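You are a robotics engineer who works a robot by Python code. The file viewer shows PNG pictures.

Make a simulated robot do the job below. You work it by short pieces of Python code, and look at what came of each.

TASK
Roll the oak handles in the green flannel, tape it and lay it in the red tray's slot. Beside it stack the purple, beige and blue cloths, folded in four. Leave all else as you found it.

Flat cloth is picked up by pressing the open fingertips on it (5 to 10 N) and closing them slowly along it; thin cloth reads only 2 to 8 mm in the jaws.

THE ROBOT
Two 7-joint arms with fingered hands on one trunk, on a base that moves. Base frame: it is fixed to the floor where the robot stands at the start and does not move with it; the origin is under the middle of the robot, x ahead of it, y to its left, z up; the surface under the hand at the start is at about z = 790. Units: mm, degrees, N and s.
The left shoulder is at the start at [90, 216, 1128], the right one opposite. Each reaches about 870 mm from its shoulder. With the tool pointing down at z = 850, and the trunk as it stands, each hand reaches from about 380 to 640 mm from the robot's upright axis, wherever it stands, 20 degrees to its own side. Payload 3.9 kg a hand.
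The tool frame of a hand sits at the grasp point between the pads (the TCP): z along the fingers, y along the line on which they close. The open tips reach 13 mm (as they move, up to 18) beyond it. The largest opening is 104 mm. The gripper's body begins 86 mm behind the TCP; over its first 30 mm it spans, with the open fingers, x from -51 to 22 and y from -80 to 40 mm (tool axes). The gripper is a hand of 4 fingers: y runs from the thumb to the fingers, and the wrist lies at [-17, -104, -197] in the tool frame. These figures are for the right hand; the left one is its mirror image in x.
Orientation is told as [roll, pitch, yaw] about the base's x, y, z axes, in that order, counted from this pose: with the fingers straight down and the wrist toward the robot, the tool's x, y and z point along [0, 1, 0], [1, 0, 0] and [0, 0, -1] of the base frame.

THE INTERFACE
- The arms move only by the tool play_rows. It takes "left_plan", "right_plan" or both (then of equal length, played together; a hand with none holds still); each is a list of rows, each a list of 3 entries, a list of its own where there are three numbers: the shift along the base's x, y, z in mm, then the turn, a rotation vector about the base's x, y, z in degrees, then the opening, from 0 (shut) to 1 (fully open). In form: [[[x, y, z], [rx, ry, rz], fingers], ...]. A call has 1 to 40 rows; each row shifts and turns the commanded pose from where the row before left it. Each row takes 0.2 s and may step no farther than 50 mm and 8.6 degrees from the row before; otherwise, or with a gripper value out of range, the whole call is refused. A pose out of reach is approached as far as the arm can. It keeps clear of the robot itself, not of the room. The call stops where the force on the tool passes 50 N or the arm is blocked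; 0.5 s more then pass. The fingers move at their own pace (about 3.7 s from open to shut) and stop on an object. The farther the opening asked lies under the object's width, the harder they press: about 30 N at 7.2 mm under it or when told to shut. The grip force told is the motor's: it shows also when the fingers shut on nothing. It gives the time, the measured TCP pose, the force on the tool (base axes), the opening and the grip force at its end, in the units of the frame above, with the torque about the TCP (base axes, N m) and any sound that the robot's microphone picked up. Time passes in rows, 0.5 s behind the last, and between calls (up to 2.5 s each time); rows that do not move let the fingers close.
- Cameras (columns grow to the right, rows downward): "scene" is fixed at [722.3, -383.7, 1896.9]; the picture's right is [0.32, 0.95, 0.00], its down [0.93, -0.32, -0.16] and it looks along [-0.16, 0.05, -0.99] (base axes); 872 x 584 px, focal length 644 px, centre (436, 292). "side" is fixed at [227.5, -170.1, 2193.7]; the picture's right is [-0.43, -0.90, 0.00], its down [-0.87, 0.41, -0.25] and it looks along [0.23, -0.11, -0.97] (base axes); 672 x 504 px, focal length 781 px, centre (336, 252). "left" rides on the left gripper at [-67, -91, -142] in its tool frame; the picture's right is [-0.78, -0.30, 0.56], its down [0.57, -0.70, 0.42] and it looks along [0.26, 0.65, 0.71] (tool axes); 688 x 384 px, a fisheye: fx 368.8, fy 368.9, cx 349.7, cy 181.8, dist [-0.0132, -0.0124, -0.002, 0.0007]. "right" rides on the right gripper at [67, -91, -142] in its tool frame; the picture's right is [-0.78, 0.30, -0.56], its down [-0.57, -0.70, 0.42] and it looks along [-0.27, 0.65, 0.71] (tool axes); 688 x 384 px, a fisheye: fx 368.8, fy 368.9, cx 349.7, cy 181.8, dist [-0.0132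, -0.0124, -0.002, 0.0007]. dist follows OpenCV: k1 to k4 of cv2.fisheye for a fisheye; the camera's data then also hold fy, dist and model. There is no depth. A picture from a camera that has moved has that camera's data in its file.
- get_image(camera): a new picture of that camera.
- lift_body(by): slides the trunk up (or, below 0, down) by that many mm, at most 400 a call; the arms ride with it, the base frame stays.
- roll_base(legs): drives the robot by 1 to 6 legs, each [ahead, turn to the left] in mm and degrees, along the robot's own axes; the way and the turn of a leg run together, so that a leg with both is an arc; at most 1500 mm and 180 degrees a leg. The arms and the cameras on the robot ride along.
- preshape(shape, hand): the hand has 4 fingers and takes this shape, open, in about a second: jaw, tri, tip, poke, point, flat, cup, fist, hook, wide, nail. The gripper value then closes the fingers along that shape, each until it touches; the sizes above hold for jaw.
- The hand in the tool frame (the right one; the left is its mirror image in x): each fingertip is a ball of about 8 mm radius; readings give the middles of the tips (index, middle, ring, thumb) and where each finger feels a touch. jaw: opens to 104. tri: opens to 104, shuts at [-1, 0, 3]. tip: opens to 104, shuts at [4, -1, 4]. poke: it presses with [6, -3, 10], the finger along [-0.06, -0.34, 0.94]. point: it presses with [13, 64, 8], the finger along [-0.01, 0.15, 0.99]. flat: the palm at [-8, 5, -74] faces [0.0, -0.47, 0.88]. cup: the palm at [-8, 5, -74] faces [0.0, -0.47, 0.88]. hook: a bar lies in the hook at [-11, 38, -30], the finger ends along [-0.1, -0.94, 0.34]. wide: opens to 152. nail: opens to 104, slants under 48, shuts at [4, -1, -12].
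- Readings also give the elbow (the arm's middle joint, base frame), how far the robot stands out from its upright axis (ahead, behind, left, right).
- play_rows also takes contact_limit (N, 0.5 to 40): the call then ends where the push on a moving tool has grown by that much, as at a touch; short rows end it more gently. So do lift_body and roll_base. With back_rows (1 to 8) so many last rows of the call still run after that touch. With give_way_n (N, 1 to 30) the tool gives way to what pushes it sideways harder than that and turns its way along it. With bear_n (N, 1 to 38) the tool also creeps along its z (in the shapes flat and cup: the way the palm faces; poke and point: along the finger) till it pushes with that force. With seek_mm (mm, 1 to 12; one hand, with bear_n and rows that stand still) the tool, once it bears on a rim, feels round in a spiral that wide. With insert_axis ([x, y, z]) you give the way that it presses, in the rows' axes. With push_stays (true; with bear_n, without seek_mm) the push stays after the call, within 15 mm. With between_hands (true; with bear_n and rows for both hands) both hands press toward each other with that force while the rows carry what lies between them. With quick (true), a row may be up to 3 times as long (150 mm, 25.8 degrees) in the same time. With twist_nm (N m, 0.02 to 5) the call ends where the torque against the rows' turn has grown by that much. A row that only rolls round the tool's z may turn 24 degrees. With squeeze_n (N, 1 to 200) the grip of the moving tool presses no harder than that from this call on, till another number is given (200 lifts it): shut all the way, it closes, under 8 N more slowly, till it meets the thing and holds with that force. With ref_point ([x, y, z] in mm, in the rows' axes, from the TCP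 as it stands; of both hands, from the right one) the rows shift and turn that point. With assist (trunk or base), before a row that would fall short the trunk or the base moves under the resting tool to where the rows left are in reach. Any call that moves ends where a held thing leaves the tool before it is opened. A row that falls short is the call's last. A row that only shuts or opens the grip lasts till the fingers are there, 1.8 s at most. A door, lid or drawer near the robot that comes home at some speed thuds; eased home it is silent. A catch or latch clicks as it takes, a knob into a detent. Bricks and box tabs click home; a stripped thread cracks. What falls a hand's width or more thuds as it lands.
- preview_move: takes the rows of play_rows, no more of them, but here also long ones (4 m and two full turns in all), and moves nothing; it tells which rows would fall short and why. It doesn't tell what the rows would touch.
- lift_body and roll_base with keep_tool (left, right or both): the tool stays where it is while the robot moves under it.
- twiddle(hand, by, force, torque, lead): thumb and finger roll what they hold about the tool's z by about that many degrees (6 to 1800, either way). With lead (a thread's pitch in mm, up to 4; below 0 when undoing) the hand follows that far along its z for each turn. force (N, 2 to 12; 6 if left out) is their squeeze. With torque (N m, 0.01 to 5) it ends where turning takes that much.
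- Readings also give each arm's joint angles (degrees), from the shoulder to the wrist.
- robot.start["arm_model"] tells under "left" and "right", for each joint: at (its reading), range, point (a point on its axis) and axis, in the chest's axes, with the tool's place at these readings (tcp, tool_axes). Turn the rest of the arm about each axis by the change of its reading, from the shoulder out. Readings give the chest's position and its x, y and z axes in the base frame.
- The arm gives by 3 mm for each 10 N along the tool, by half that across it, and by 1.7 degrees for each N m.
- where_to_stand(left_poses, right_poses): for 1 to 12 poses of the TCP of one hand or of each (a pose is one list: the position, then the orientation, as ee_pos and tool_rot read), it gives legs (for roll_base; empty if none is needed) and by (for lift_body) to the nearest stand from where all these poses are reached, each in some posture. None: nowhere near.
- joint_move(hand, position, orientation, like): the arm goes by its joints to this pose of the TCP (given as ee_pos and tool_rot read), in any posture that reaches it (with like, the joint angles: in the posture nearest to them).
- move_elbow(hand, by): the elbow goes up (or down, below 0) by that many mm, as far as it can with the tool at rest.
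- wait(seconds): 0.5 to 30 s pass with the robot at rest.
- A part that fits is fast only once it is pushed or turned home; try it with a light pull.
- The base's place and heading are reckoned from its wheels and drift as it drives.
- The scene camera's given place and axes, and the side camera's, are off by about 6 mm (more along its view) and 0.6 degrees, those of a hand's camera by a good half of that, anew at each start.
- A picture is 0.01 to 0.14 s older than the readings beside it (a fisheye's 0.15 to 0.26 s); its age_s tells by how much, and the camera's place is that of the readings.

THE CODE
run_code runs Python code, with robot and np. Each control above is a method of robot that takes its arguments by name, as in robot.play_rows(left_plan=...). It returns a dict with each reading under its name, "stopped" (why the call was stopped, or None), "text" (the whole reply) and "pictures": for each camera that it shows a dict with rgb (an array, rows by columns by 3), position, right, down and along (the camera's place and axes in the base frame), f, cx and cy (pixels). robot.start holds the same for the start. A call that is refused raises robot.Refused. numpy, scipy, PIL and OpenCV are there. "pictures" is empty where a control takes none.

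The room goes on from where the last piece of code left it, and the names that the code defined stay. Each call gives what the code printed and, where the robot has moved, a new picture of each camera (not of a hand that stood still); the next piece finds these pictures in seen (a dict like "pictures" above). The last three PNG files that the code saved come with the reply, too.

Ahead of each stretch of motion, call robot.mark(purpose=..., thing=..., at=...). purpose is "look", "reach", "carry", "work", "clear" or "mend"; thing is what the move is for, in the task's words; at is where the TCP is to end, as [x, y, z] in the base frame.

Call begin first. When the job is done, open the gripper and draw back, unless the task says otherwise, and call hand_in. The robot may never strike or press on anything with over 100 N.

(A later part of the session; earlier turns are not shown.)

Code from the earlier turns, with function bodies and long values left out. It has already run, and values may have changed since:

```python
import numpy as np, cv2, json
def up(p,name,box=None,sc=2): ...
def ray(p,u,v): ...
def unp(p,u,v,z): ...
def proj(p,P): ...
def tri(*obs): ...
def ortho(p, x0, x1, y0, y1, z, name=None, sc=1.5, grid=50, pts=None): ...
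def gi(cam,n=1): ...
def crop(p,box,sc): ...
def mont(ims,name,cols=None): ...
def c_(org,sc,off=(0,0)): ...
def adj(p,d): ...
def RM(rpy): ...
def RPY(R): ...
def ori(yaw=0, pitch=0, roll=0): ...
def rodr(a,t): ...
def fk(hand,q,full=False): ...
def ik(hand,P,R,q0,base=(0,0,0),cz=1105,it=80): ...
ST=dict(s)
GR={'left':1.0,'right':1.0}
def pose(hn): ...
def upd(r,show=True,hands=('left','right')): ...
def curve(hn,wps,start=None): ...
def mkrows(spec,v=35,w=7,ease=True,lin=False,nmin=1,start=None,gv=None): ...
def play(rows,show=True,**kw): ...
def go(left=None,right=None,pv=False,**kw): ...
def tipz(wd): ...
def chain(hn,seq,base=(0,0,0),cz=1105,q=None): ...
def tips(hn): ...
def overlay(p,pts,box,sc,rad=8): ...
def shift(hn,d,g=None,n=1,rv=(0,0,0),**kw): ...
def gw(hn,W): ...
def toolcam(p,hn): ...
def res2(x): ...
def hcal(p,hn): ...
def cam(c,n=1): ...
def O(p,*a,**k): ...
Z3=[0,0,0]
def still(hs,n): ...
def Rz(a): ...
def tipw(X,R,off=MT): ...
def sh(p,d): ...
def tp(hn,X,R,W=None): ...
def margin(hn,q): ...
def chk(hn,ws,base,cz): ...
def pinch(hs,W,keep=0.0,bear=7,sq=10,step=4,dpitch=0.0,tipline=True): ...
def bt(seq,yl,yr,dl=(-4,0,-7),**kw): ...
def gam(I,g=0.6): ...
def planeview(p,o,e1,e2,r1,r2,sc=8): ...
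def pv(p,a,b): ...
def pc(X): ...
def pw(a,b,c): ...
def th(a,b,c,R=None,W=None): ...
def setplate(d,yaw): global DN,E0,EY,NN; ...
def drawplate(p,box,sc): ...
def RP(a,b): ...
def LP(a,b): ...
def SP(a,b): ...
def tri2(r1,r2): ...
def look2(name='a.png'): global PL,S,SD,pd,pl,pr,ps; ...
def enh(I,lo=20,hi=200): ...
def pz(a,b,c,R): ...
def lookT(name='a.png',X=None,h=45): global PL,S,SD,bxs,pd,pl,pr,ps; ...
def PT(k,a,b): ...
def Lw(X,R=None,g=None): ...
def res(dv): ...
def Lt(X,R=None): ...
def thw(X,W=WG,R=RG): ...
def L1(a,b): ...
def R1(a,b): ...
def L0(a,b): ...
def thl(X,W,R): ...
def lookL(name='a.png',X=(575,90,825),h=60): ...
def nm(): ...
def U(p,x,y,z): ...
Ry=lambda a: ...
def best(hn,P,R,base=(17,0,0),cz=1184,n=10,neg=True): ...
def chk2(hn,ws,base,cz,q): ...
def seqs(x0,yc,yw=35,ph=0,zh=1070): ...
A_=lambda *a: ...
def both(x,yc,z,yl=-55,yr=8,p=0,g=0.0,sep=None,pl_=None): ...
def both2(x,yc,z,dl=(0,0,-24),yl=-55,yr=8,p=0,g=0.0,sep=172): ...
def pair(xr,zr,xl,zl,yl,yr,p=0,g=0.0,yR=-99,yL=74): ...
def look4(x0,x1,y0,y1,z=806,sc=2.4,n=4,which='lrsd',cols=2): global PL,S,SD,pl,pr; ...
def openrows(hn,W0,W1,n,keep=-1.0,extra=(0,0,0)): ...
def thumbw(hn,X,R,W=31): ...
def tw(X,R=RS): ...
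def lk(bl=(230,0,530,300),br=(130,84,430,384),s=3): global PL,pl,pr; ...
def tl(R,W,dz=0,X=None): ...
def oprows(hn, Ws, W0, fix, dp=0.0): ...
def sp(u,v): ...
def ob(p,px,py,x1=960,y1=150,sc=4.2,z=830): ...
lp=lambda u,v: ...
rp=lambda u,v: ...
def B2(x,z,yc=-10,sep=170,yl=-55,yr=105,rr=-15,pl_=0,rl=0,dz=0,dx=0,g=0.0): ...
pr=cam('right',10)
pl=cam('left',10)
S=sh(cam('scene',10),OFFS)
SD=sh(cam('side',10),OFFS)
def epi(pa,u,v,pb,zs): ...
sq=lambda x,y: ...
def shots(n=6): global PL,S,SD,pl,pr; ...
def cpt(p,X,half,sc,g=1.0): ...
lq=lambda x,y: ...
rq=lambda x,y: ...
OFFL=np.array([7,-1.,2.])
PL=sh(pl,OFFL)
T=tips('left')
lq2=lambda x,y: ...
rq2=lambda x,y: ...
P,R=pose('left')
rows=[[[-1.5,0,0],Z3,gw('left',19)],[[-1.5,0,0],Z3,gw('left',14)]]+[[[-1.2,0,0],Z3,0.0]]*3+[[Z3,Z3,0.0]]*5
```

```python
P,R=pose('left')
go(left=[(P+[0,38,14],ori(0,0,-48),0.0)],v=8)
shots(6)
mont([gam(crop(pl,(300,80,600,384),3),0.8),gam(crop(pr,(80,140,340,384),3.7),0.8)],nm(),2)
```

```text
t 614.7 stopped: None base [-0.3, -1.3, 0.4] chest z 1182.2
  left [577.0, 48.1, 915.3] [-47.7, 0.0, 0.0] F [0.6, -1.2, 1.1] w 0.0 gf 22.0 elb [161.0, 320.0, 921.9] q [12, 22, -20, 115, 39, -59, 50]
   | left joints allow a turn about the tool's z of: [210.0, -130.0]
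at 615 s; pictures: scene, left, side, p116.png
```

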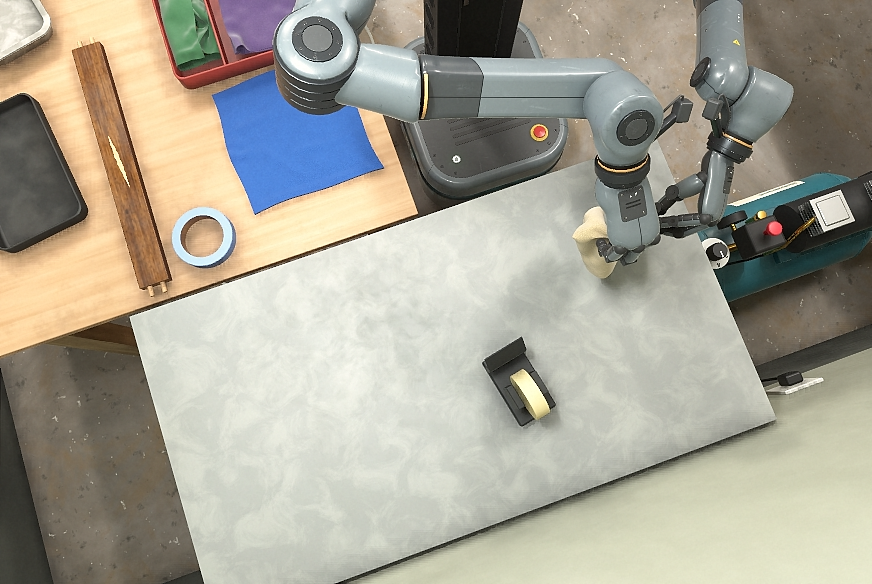

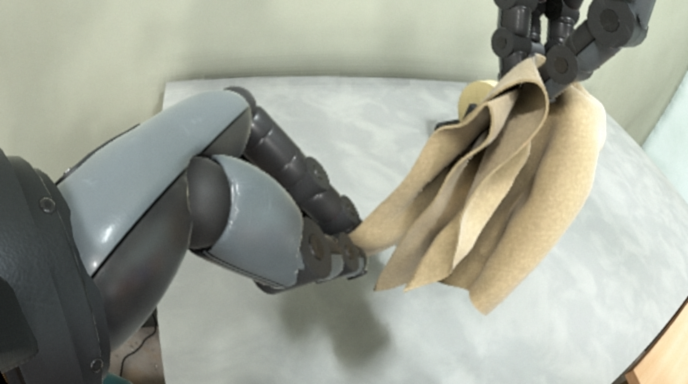

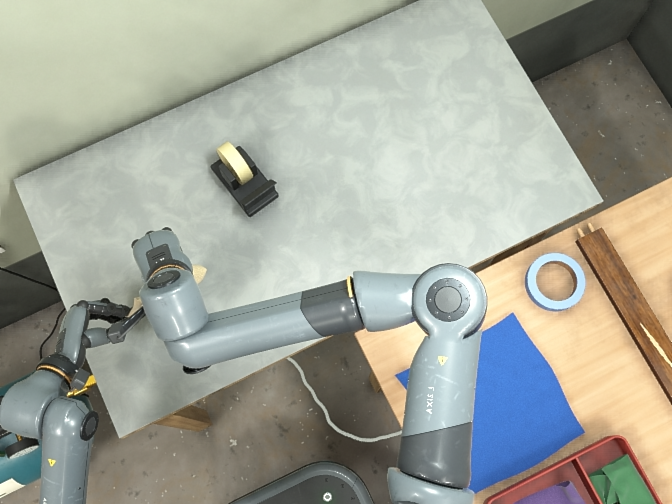

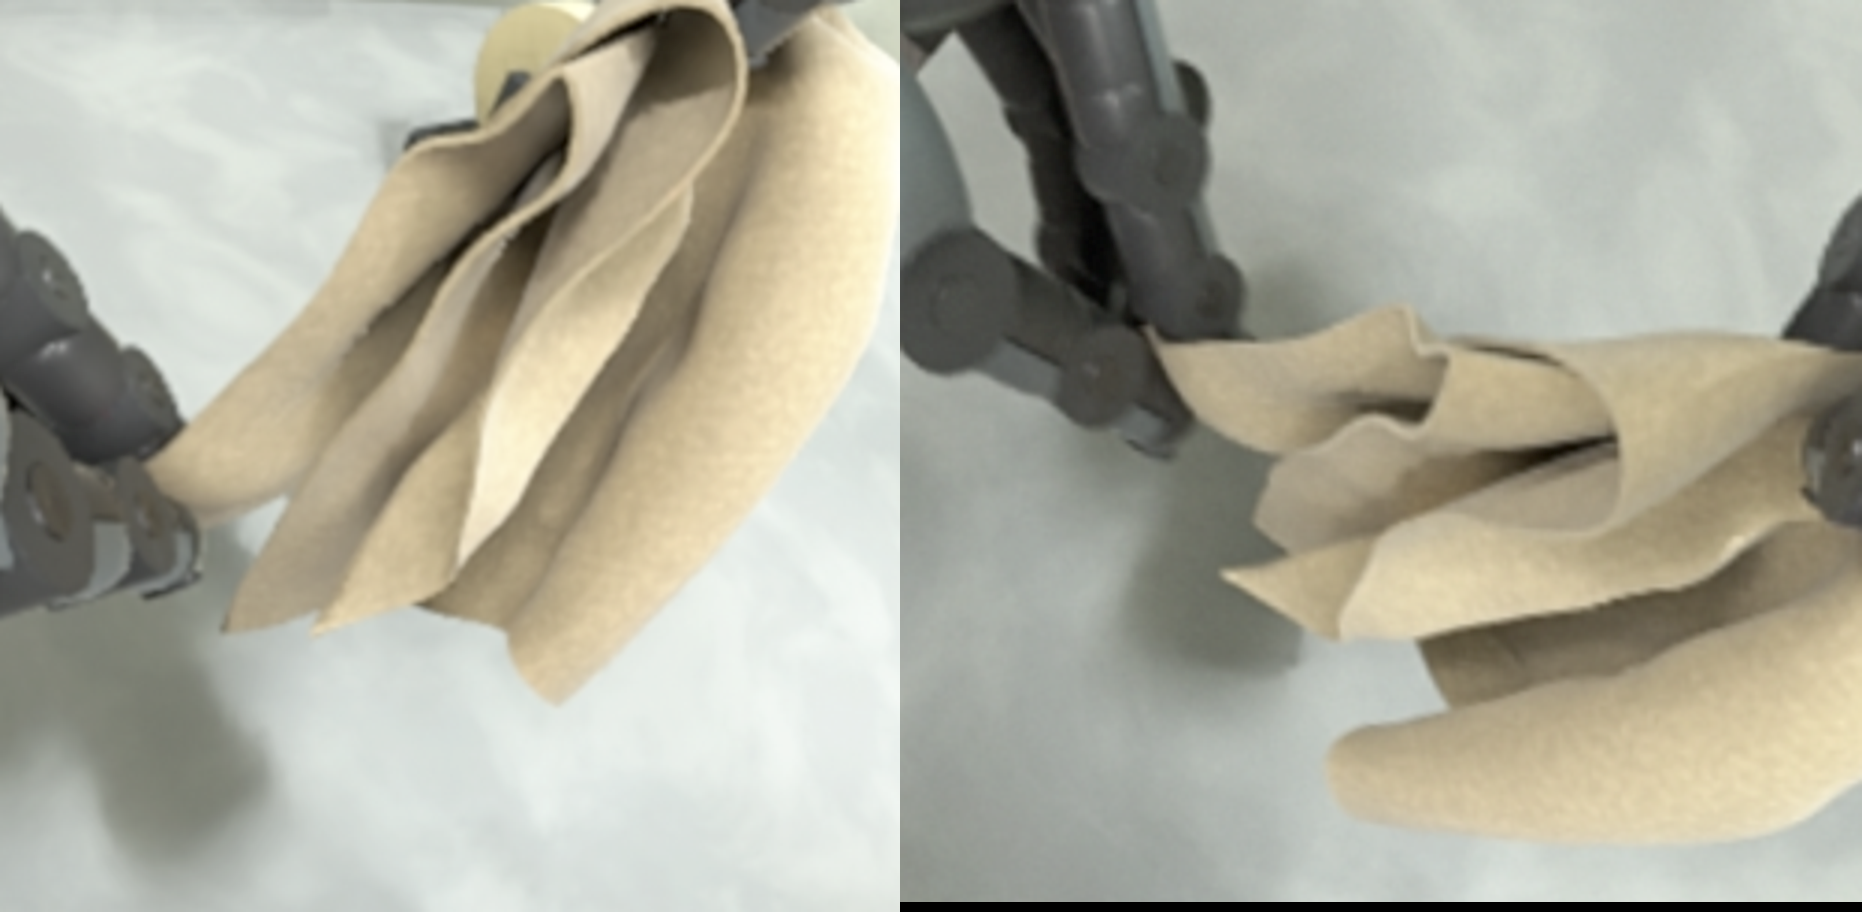

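```python
robot.mark(purpose="mend",thing="beige cloth (open it out again)",at=[590,70,1060])
Wl=[(A_(580,62,965),ori(0,0,-48),0.0),(A_(588,62,1015),ori(0,0,-45),0.0)]
Wr=[(A_(595,-47,1000),ori(0,0,0),0.0),(A_(597,-52,980),ori(0,0,0),0.0)]
go(left=Wl,right=Wr,v=14)
g=gw('right',35)
rows={'right_plan':[[[0,0,0],Z3,gw('right',w_)] for w_ in (14,19,24,29,35)]}
play(rows)
Wl=[(A_(592,66,1040),ori(0,0,-35),0.0),(A_(600,62,1062),ori(-5,0,-15),0.0)]
Wr=[(A_(592,-95,1010),ori(5,0,0),g),(A_(575,-170,1000),ori(30,0,0),g)]
go(left=Wl,right=Wr,v=18)
shots(3);shots(6)
mont([gam(crop(pl,(250,0,688,384),2),0.9),gam(crop(pr,(0,0,438,384),2),0.8)],nm(),2)
mont([cpt(S,(600,20,900),90,5,1.2),cpt(SD,(600,20,900),90,5,1.2)],nm(),2)
```

```text
t 617.2 stopped: None base [-0.3, -1.3, 0.4] chest z 1182.9
  left [587.6, 60.5, 1014.8] [-45.2, -0.1, 0.0] F [0.6, -3.0, -2.4] w 0.0 gf 21.7 elb [214.1, 333.0, 951.1] q [22, 26, -16, 120, 43, -72, 56]
  right [597.5, -51.2, 982.3] [0.3, -0.3, 0.0] F [-0.5, 3.0, 2.0] w 1.8 gf 21.3 elb [336.1, -382.0, 1218.0] q [82, 58, -84, 117, 50, -71, 87]
   | left joints allow a turn about the tool's z of: [210.0, -120.0]
   | right joints allow a turn about the tool's z of: [110.0, -220.0]
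t 620.0 stopped: None base [-0.3, -1.3, 0.4] chest z 1182.9
  right [597.7, -51.2, 982.1] [0.3, -0.3, 0.0] F [0.0, -0.2, -0.3] w 35.0 gf 0.0 elb [336.1, -382.0, 1218.0] q [82, 58, -84, 117, 50, -71, 87]
   | left_mean force: [0.22, -0.38, -0.73]
   | right_mean force: [-0.1, 0.28, 0.13]
   | right joints allow a turn about the tool's z of: [110.0, -220.0]
t 622.3 stopped: None base [-0.3, -1.3, 0.4] chest z 1182.9
  left [600.4, 62.3, 1062.3] [-14.8, -0.2, -4.8] F [0.1, 0.1, -0.5] w 0.0 gf 21.9 elb [305.0, 336.1, 1034.1] q [45, 32, -27, 115, 40, -94, 54]
  right [574.3, -171.5, 998.2] [-0.6, 0.2, 30.0] F [0.1, -0.2, -0.2] w 35.4 gf 0.0 elb [233.1, -470.0, 1248.0] q [76, 85, -79, 125, 72, -46, 38]
   | left joints allow a turn about the tool's z of: [160.0, -150.0]
   | right joints allow a turn about the tool's z of: [140.0, -190.0]
(548, 154, 728, 334) 5
(51, 208, 231, 388) 5
at 623 s; pictures: scene, right, left, side, p117.png, p118.png
```

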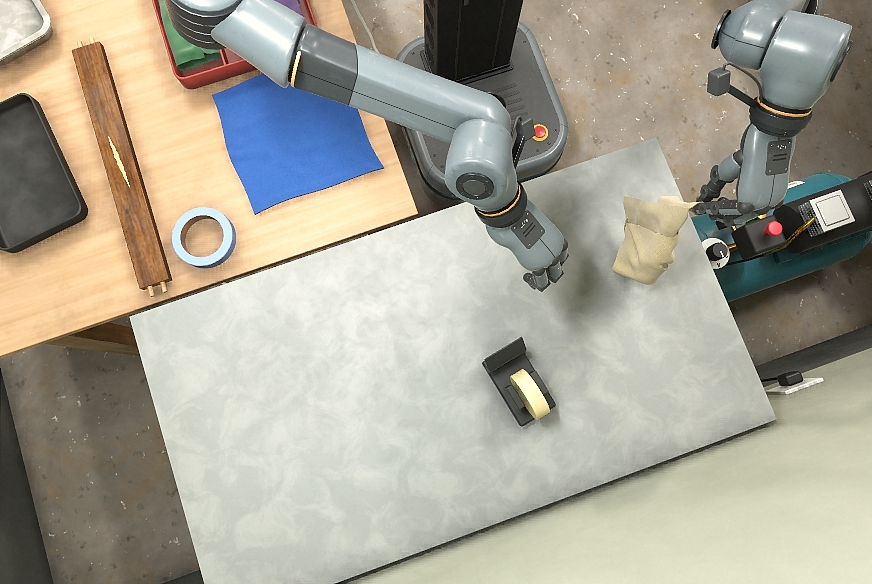

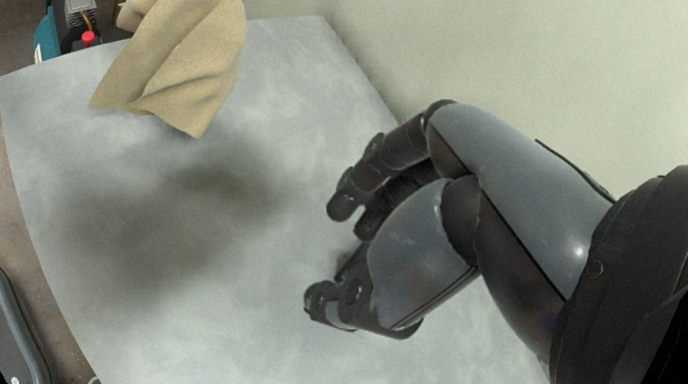

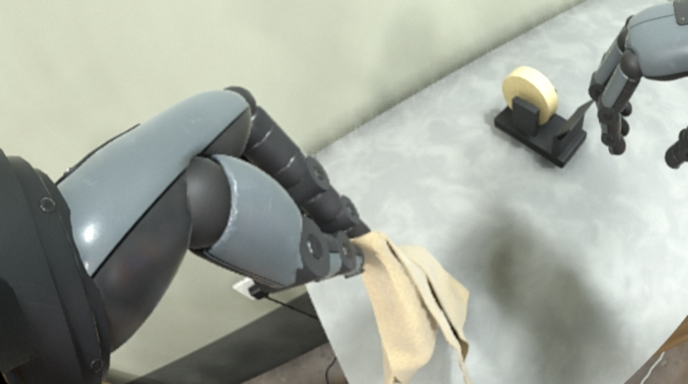

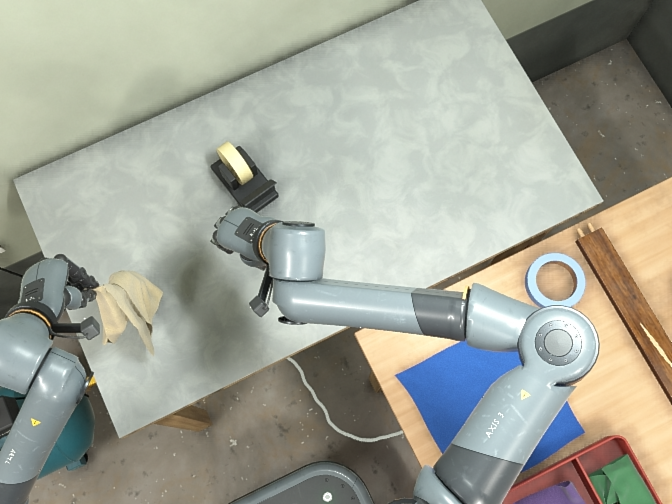

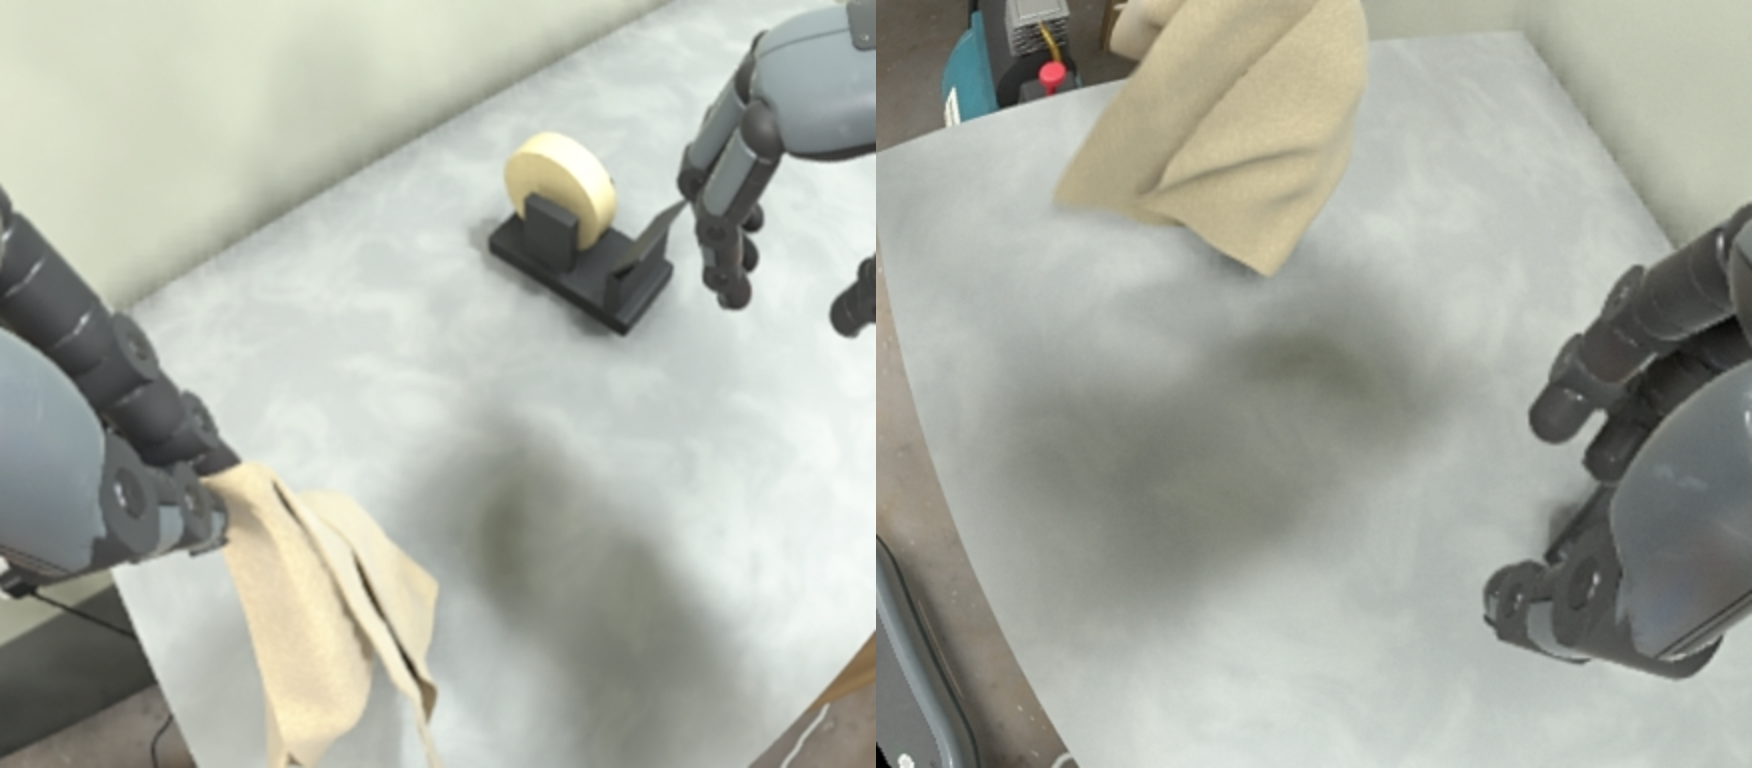

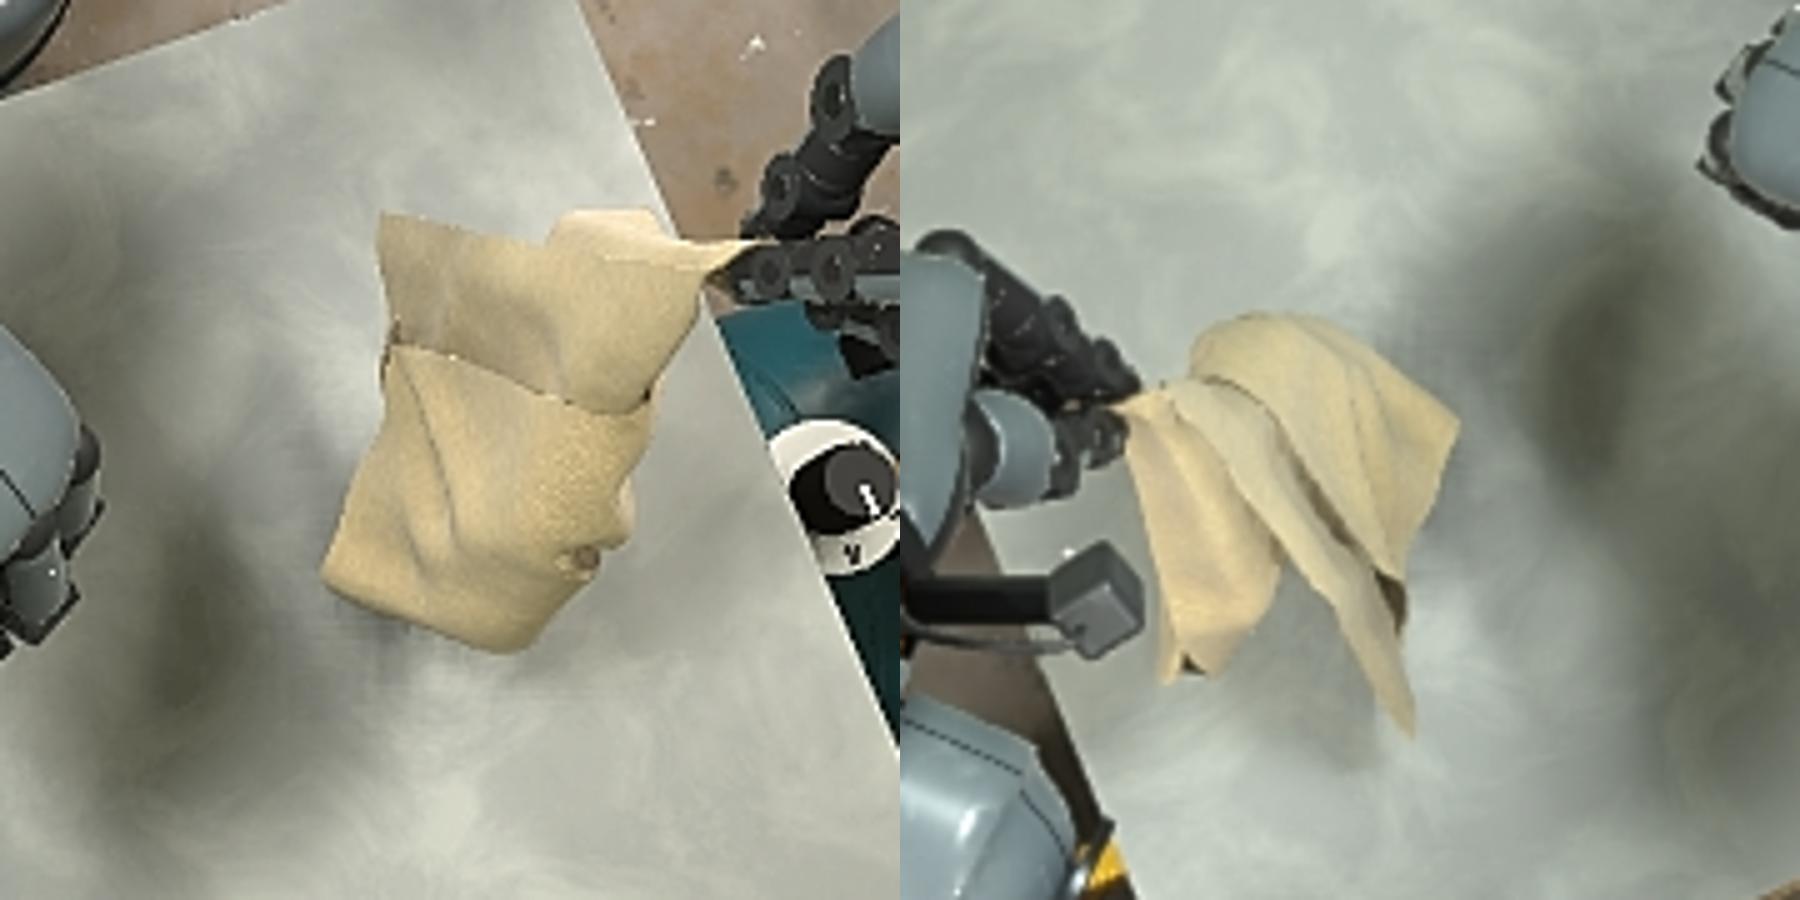

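```python
sc_=lambda x,y:(S,548+x/5,154+y/5)
sd_=lambda x,y:(SD,51+(x-900)/5,208+y/5)
rc_=lambda x,y:(pr,(x-876)/2,y/2)
lc_=lambda x,y:(PL,250+x/2,y/2)
print('C',tri(sc_(382,212),sd_(1413,742),rc_(1055,203)))
print('foldR',tri(sc_(322,575),sd_(1460,425),rc_(1270,276),lc_(438,588)))
print('D',tri(sc_(392,345),sd_(1400,590),rc_(1145,193)))
print('Alobe1',tri(sc_(650,212),sd_(1168,683)),tri(sc_(565,212),sd_(1215,672)))
print('fold mid',tri(sc_(510,655),sd_(1280,312)))
shots(14)
mont([gam(crop(S,(600,180,710,295),8),1.3),gam(crop(SD,(85,255,175,365),8.4),1.3)],nm(),2)
mont([gam(crop(pl,(330,210,500,384),5),1.3),gam(crop(pr,(70,0,270,150),5),1.0)],nm(),2)
```

```text
C (array([512.8,  43.4, 860.4]), [2.0, 4.2, 6.1])
foldR (array([619.8,  -7.4, 823. ]), [2.7, 4.6, 3.0, 5.7])
D (array([557.1,  26.3, 871.9]), [0.8, 1.2, 1.2])
Alobe1 (array([549.2, 101.4, 918.3]), [0.6, 0.6]) (array([543. ,  81.3, 917.6]), [5.1, 5.1])
fold mid (array([666.6,  28. , 865.6]), [1.5, 1.5])
at 623 s; pictures: p119.png, p120.png
```

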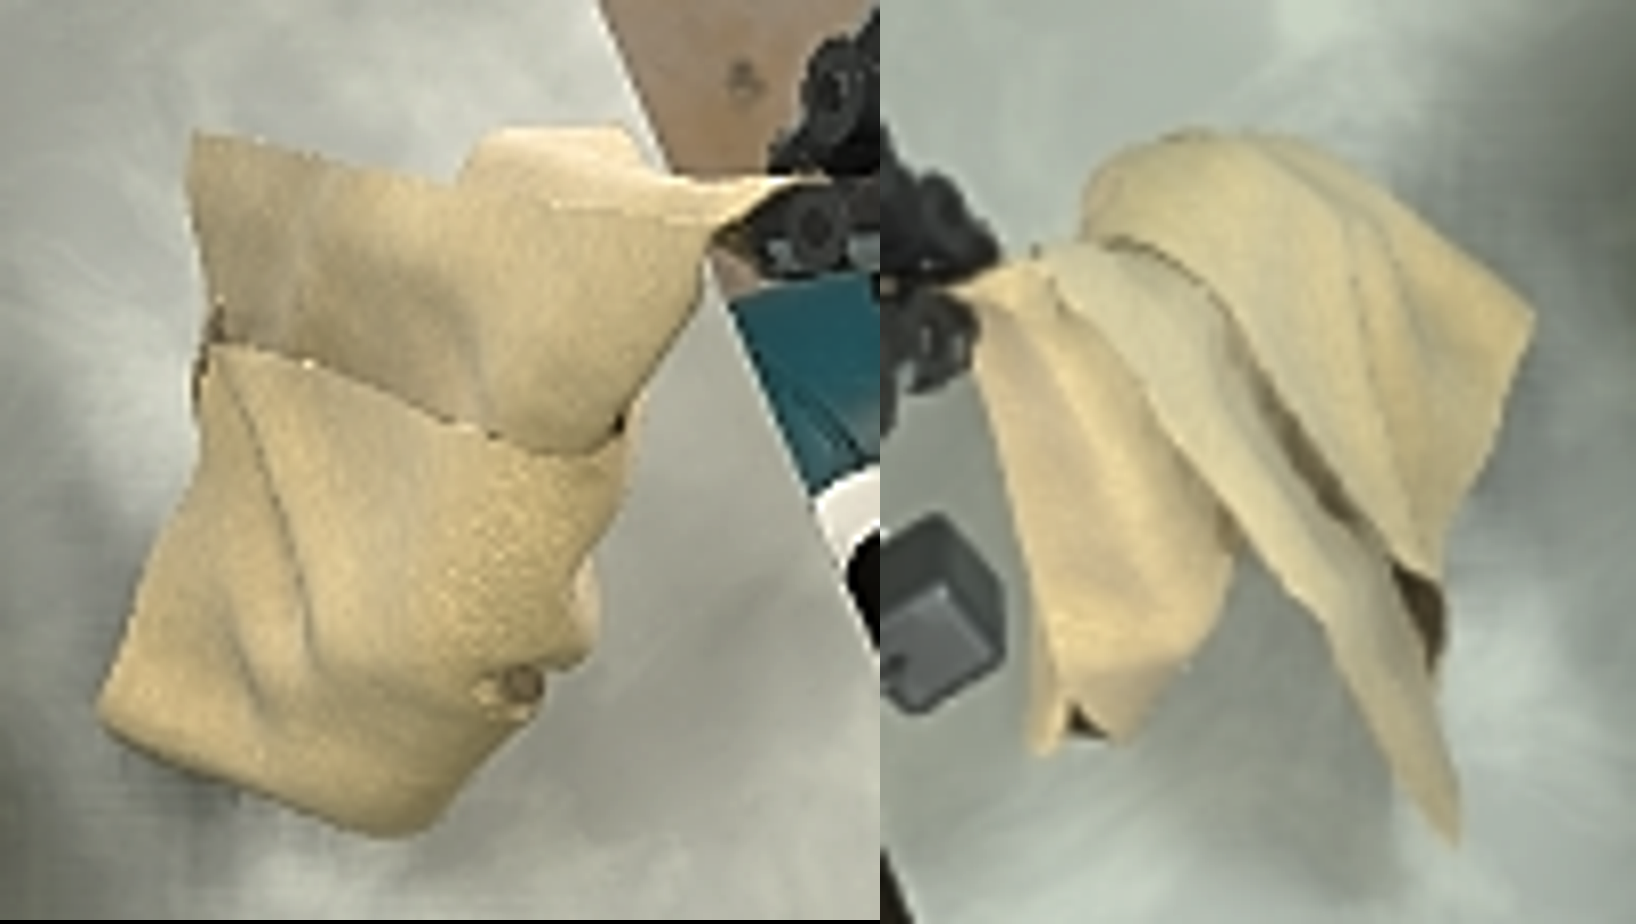

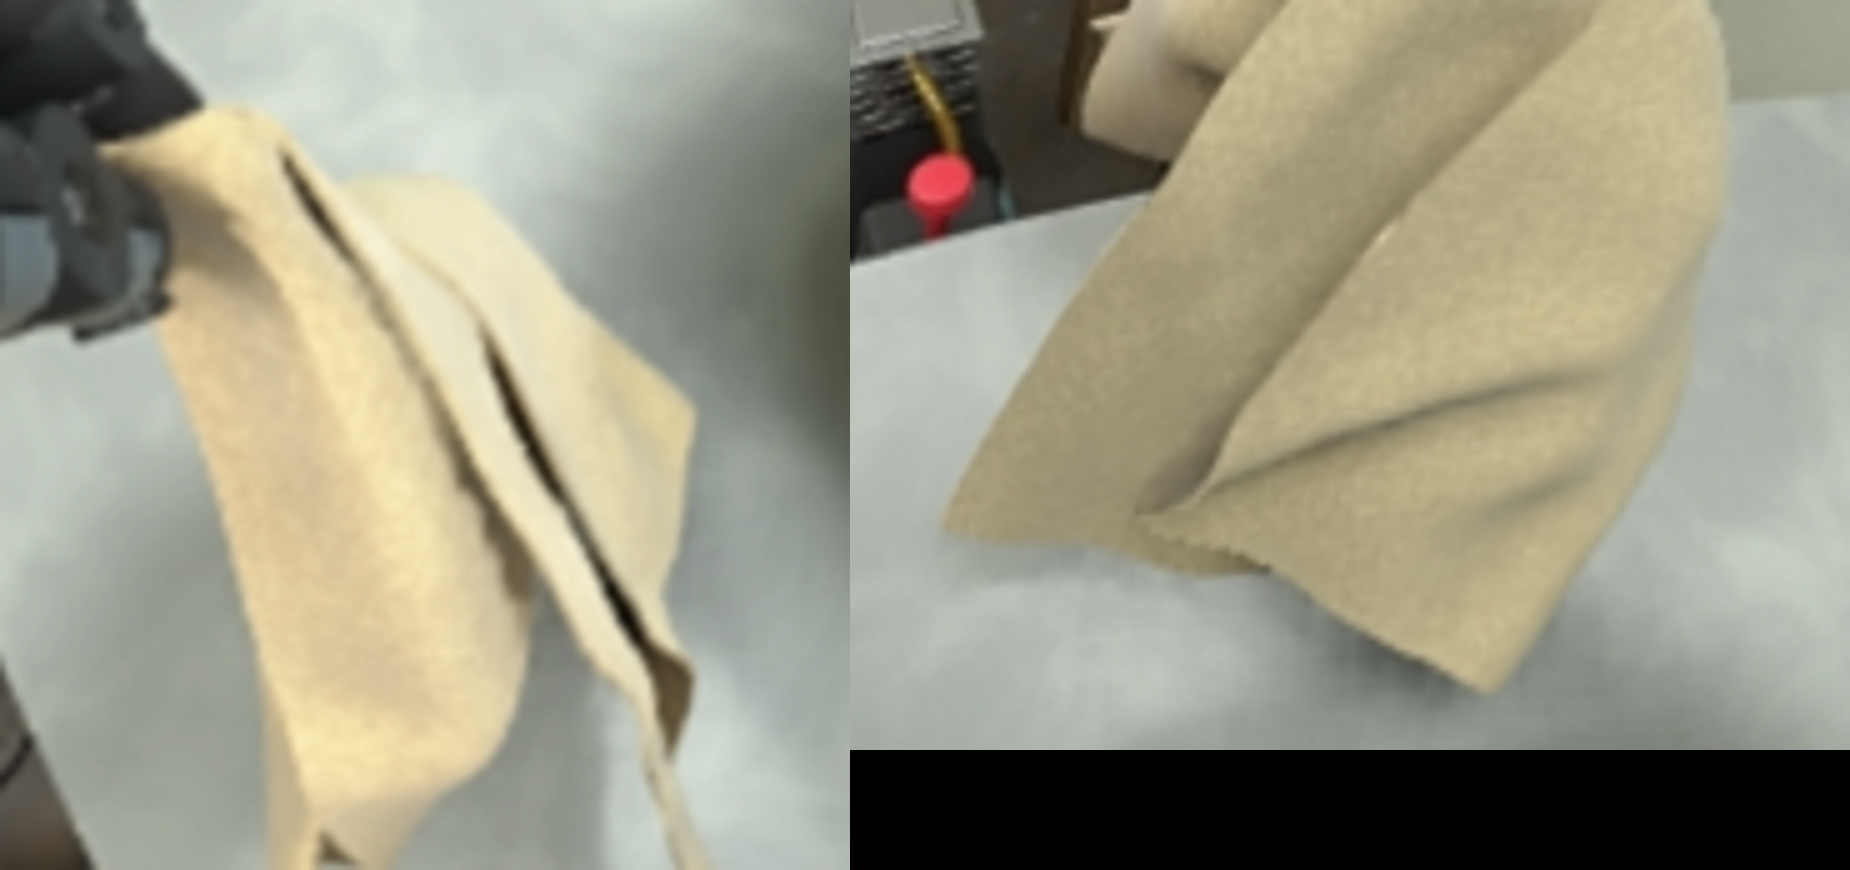

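```python
b0=tuple(ST['robot x, y, heading'])
Cn=np.array([592,-33,868.]);R=ori(-42,-18,45);g=gw('right',30)
Wl=[(A_(604,62,1066),ori(28,0,-15),0.0),(A_(608,62,1070),ori(60,0,-15),0.0)]
Wr=[(A_(545,-140,965),ori(-5,-8,22),g),(Cn-R[:,2]*85,R,g)]
print(chk2('right',Wr+[(Cn,R,g)],b0,1182,ST['right_joint angles']),chk2('left',Wl,b0,1182,ST['left_joint angles']))
go(left=Wl,right=Wr,pv=True)
```

```text
['e0 m9 j6 -46', 'e0 m24 j6 -68', 'e0 m34 j6 -55'] ['e0 m20 j6 -95', 'e0 m18 j6 -97']
14 rows: every row is in reach
left fingertips at the last pose, as now bent (base frame): [[616.0, 60.0, 1068.0], [601.0, 68.0, 1063.0], [584.0, 76.0, 1062.0], [603.0, 56.0, 1066.0]]
right fingertips at the last pose, as now bent (base frame): [[561.0, -74.0, 937.0], [555.0, -87.0, 923.0], [546.0, -103.0, 912.0], [521.0, -48.0, 916.0]]
at 623 s; pictures: scene, side
```

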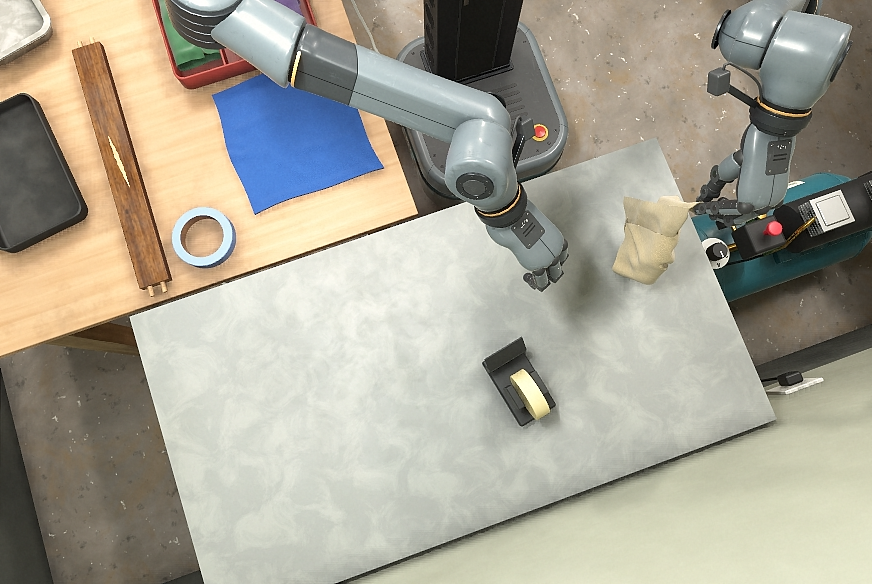

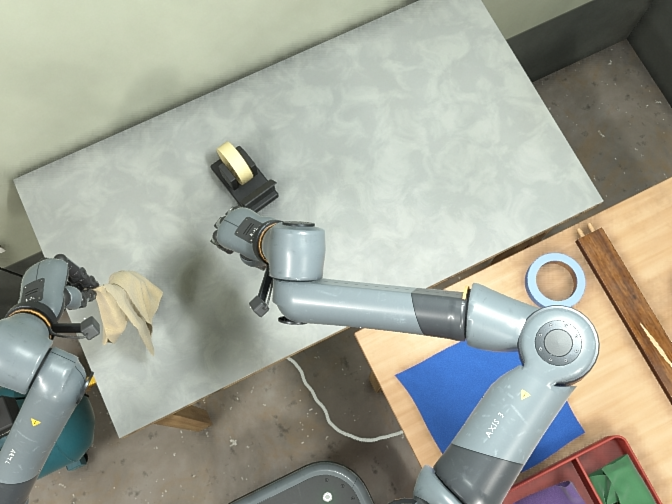

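```python
robot.mark(purpose="mend",thing="beige cloth's second clean corner",at=Cn.round().tolist())
Wr=[(A_(545,-150,970),ori(-5,-8,22),g),(Cn-R[:,2]*95,R,g)]
go(left=Wl,right=Wr,v=20,w=5)
shots(3);shots(6)
mont([gam(crop(pl,(250,100,688,384),2.1),1.1),gam(crop(pr,(0,0,438,384),2.1),0.8)],nm(),2)
mont([cpt(S,(610,20,900),90,5,1.2),cpt(SD,(610,20,900),90,5,1.2)],nm(),2)
```

```text
t 627.0 stopped: None base [-0.3, -1.3, 0.4] chest z 1180.6
  left [607.8, 61.9, 1070.1] [-14.7, 0.2, 59.6] F [-0.5, -0.1, -0.6] w 0.0 gf 22.6 elb [363.9, 321.2, 1177.0] q [77, 40, -63, 107, 51, -115, 134]
  right [531.7, -69.3, 932.6] [45.5, -18.0, -42.1] F [-0.1, -0.1, -1.1] w 32.9 gf 0.0 elb [248.8, -424.8, 1051.9] q [39, 56, -79, 128, -23, -85, 147]
   | left joints allow a turn about the tool's z of: [290.0, -40.0]
   | right joints allow a turn about the tool's z of: [70.0, -200.0]
(550, 160, 730, 340) 5
(49, 203, 229, 383) 5
at 628 s; pictures: scene, right, left, side, p121.png, p122.png
```

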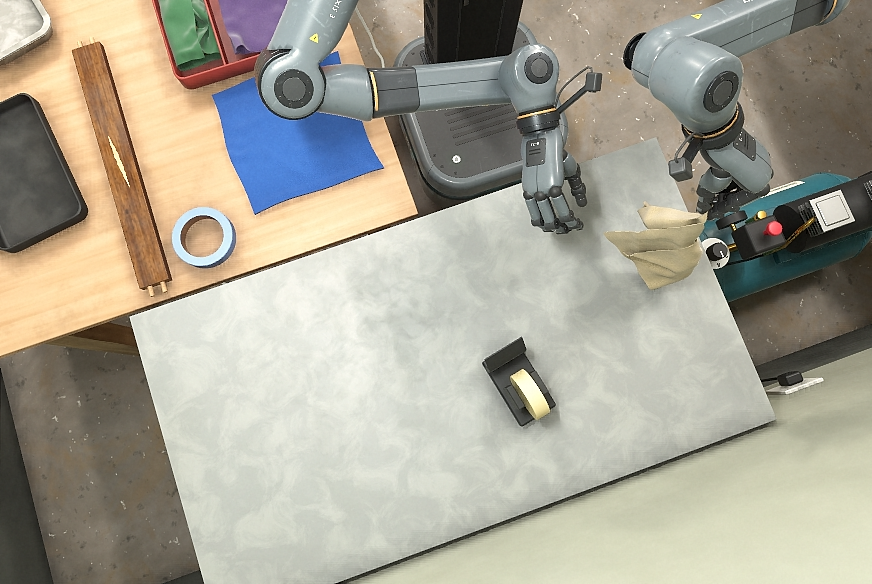

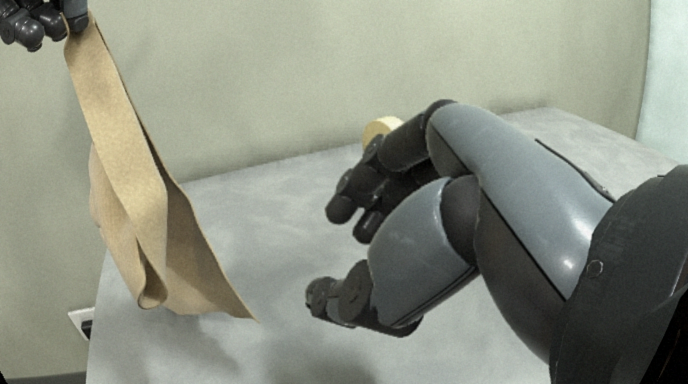

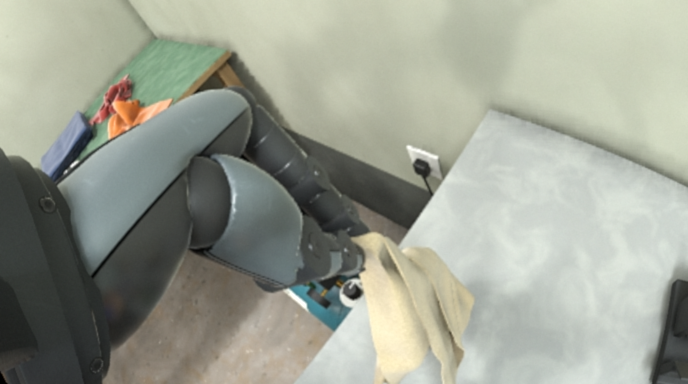

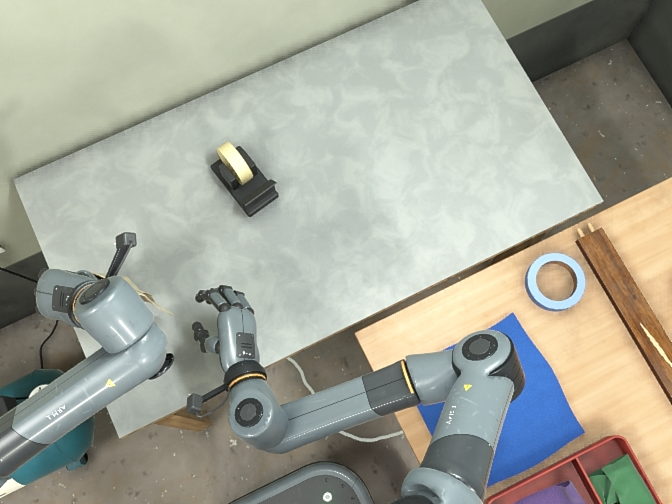

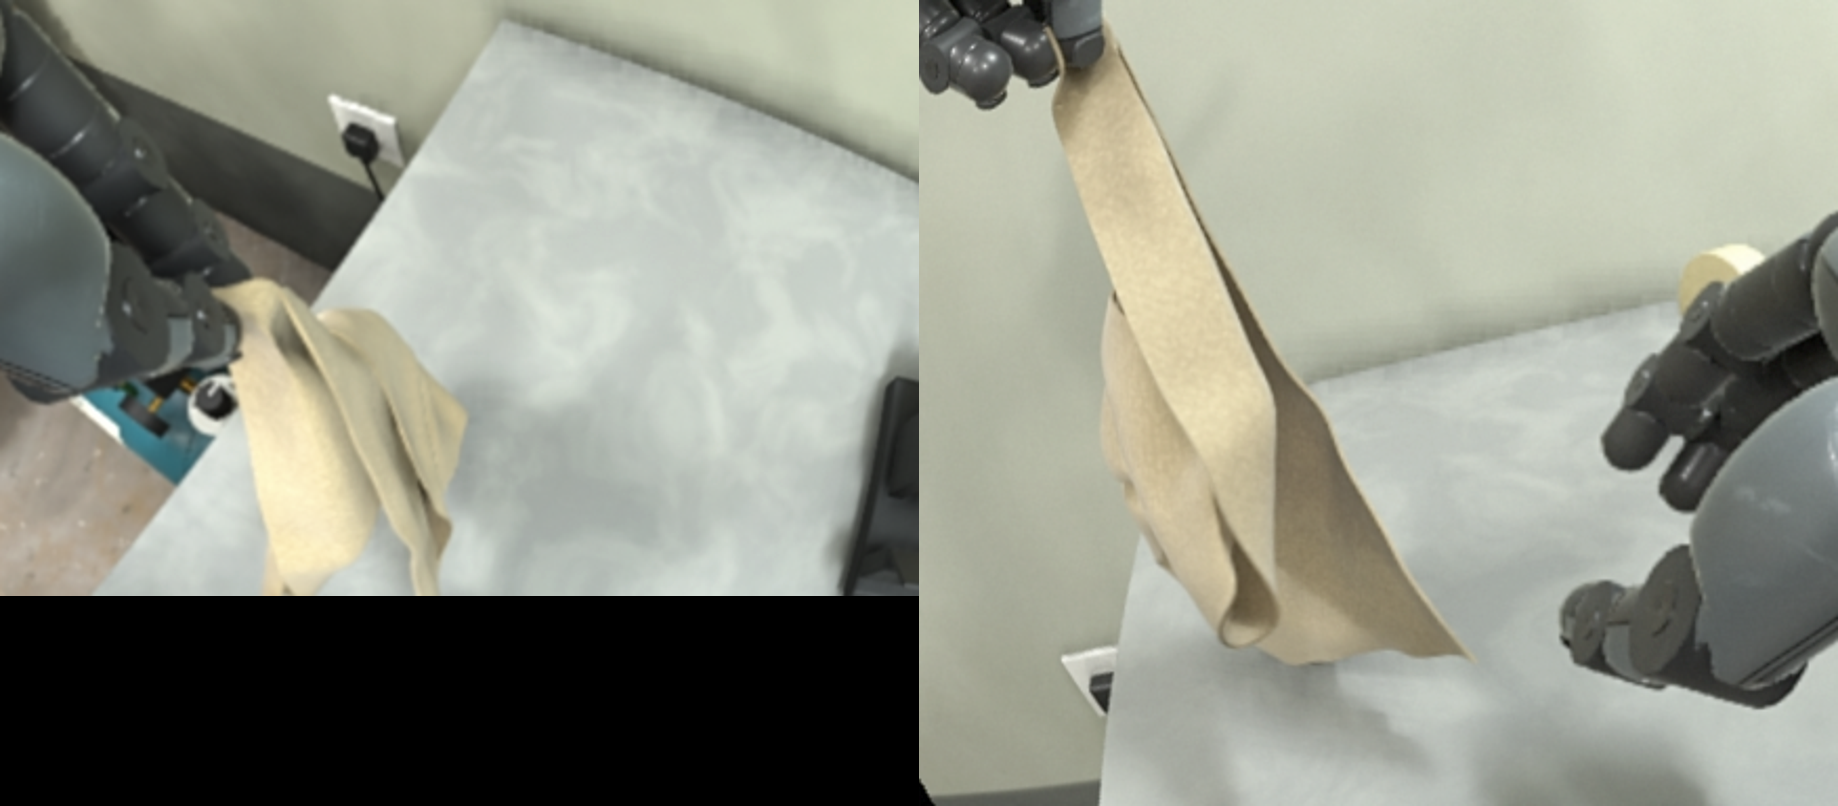

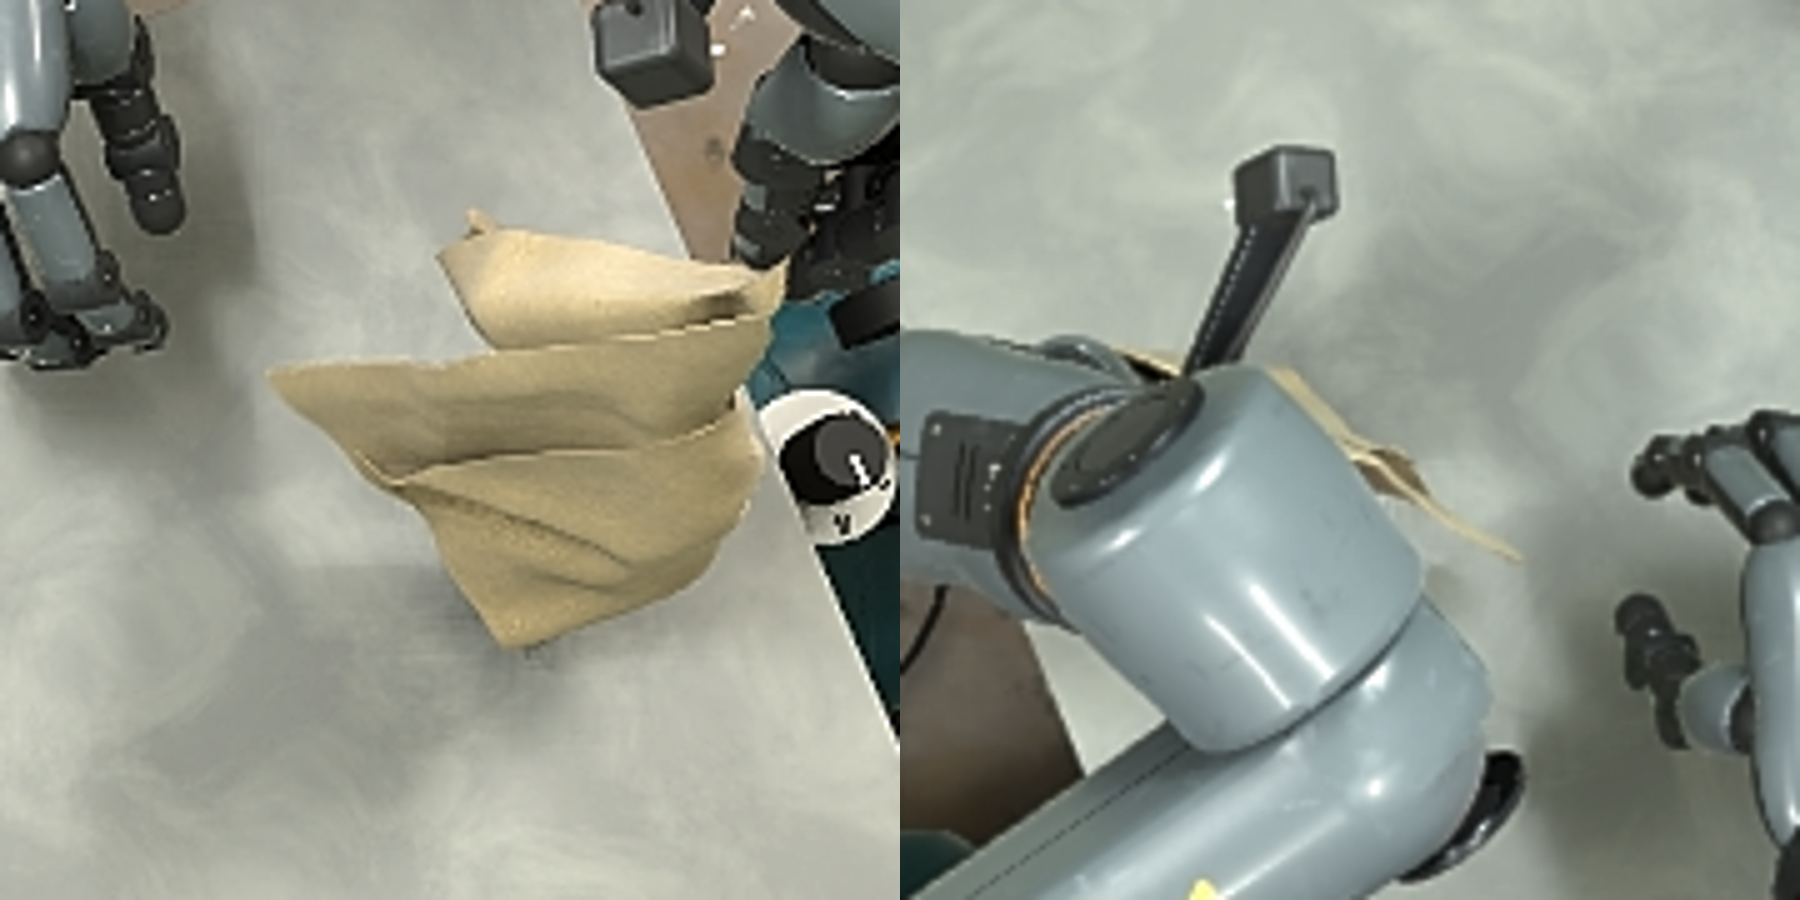

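```python
sc_=lambda x,y:(S,550+x/5,160+y/5)
sd_=lambda x,y:(SD,49+(x-900)/5,203+y/5)
rc_=lambda x,y:(pr,(x-919)/2.1,y/2.1)
Ct=tri(sc_(268,373),sd_(1522,562),rc_(1475,660));print(Ct,tri(sc_(268,373),rc_(1475,660)),tri(sd_(1522,562),rc_(1475,660)))
def edge(pa,pts,pb,line):
    out=[]
    for a in pts:
        c=[tri(pa(*a),pb(*(np.array(line[0])*(1-s)+np.array(line[1])*s))) for s in np.linspace(0,1,81)]
        out.append(min(c,key=lambda t:t[1][0]))
    return out
print('top edge',edge(rc_,[(1440,612),(1400,555)],sc_,[(268,373),(500,350)]))
print('low edge',edge(rc_,[(1430,657),(1385,650)],sc_,[(268,373),(400,495)]))
T=tips('right');print(T.round(1));
for t_ in T[[0,3]]: print(proj(S,t_),proj(SD,t_))
print(sc_(157,210)[1:],sd_(1638,618)[1:])
```

```text
(array([560.4, -19. , 876.5]), [3.4, 6.1, 4.6]) (array([563.4, -21.4, 876.9]), [2.2, 2.2]) (array([552.2, -19.9, 888.1]), [3.6, 3.6])
top edge [(array([568.1, -17.7, 894.1]), [0.1, 0.1]), (array([574. , -11.6, 913.5]), [0.1, 0.1])]
low edge [(array([576. ,  -9.8, 869.6]), [0.1, 0.1]), (array([598.1,   6.5, 857.1]), [0.0, 0.0])]
[[ 554.   -77.6  943.1]
 [ 547.3  -89.   929.5]
 [ 537.8 -106.5  918.6]
 [ 516.7  -52.8  923.6]]
[577.33545211 229.84981531] [200.97296269 293.02002231]
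[580.93161233 206.38177083] [197.88875621 321.79106749]
(581.4, 202.0) (196.6, 326.6)
at 628 s; pictures: none, as the robot has not moved
```

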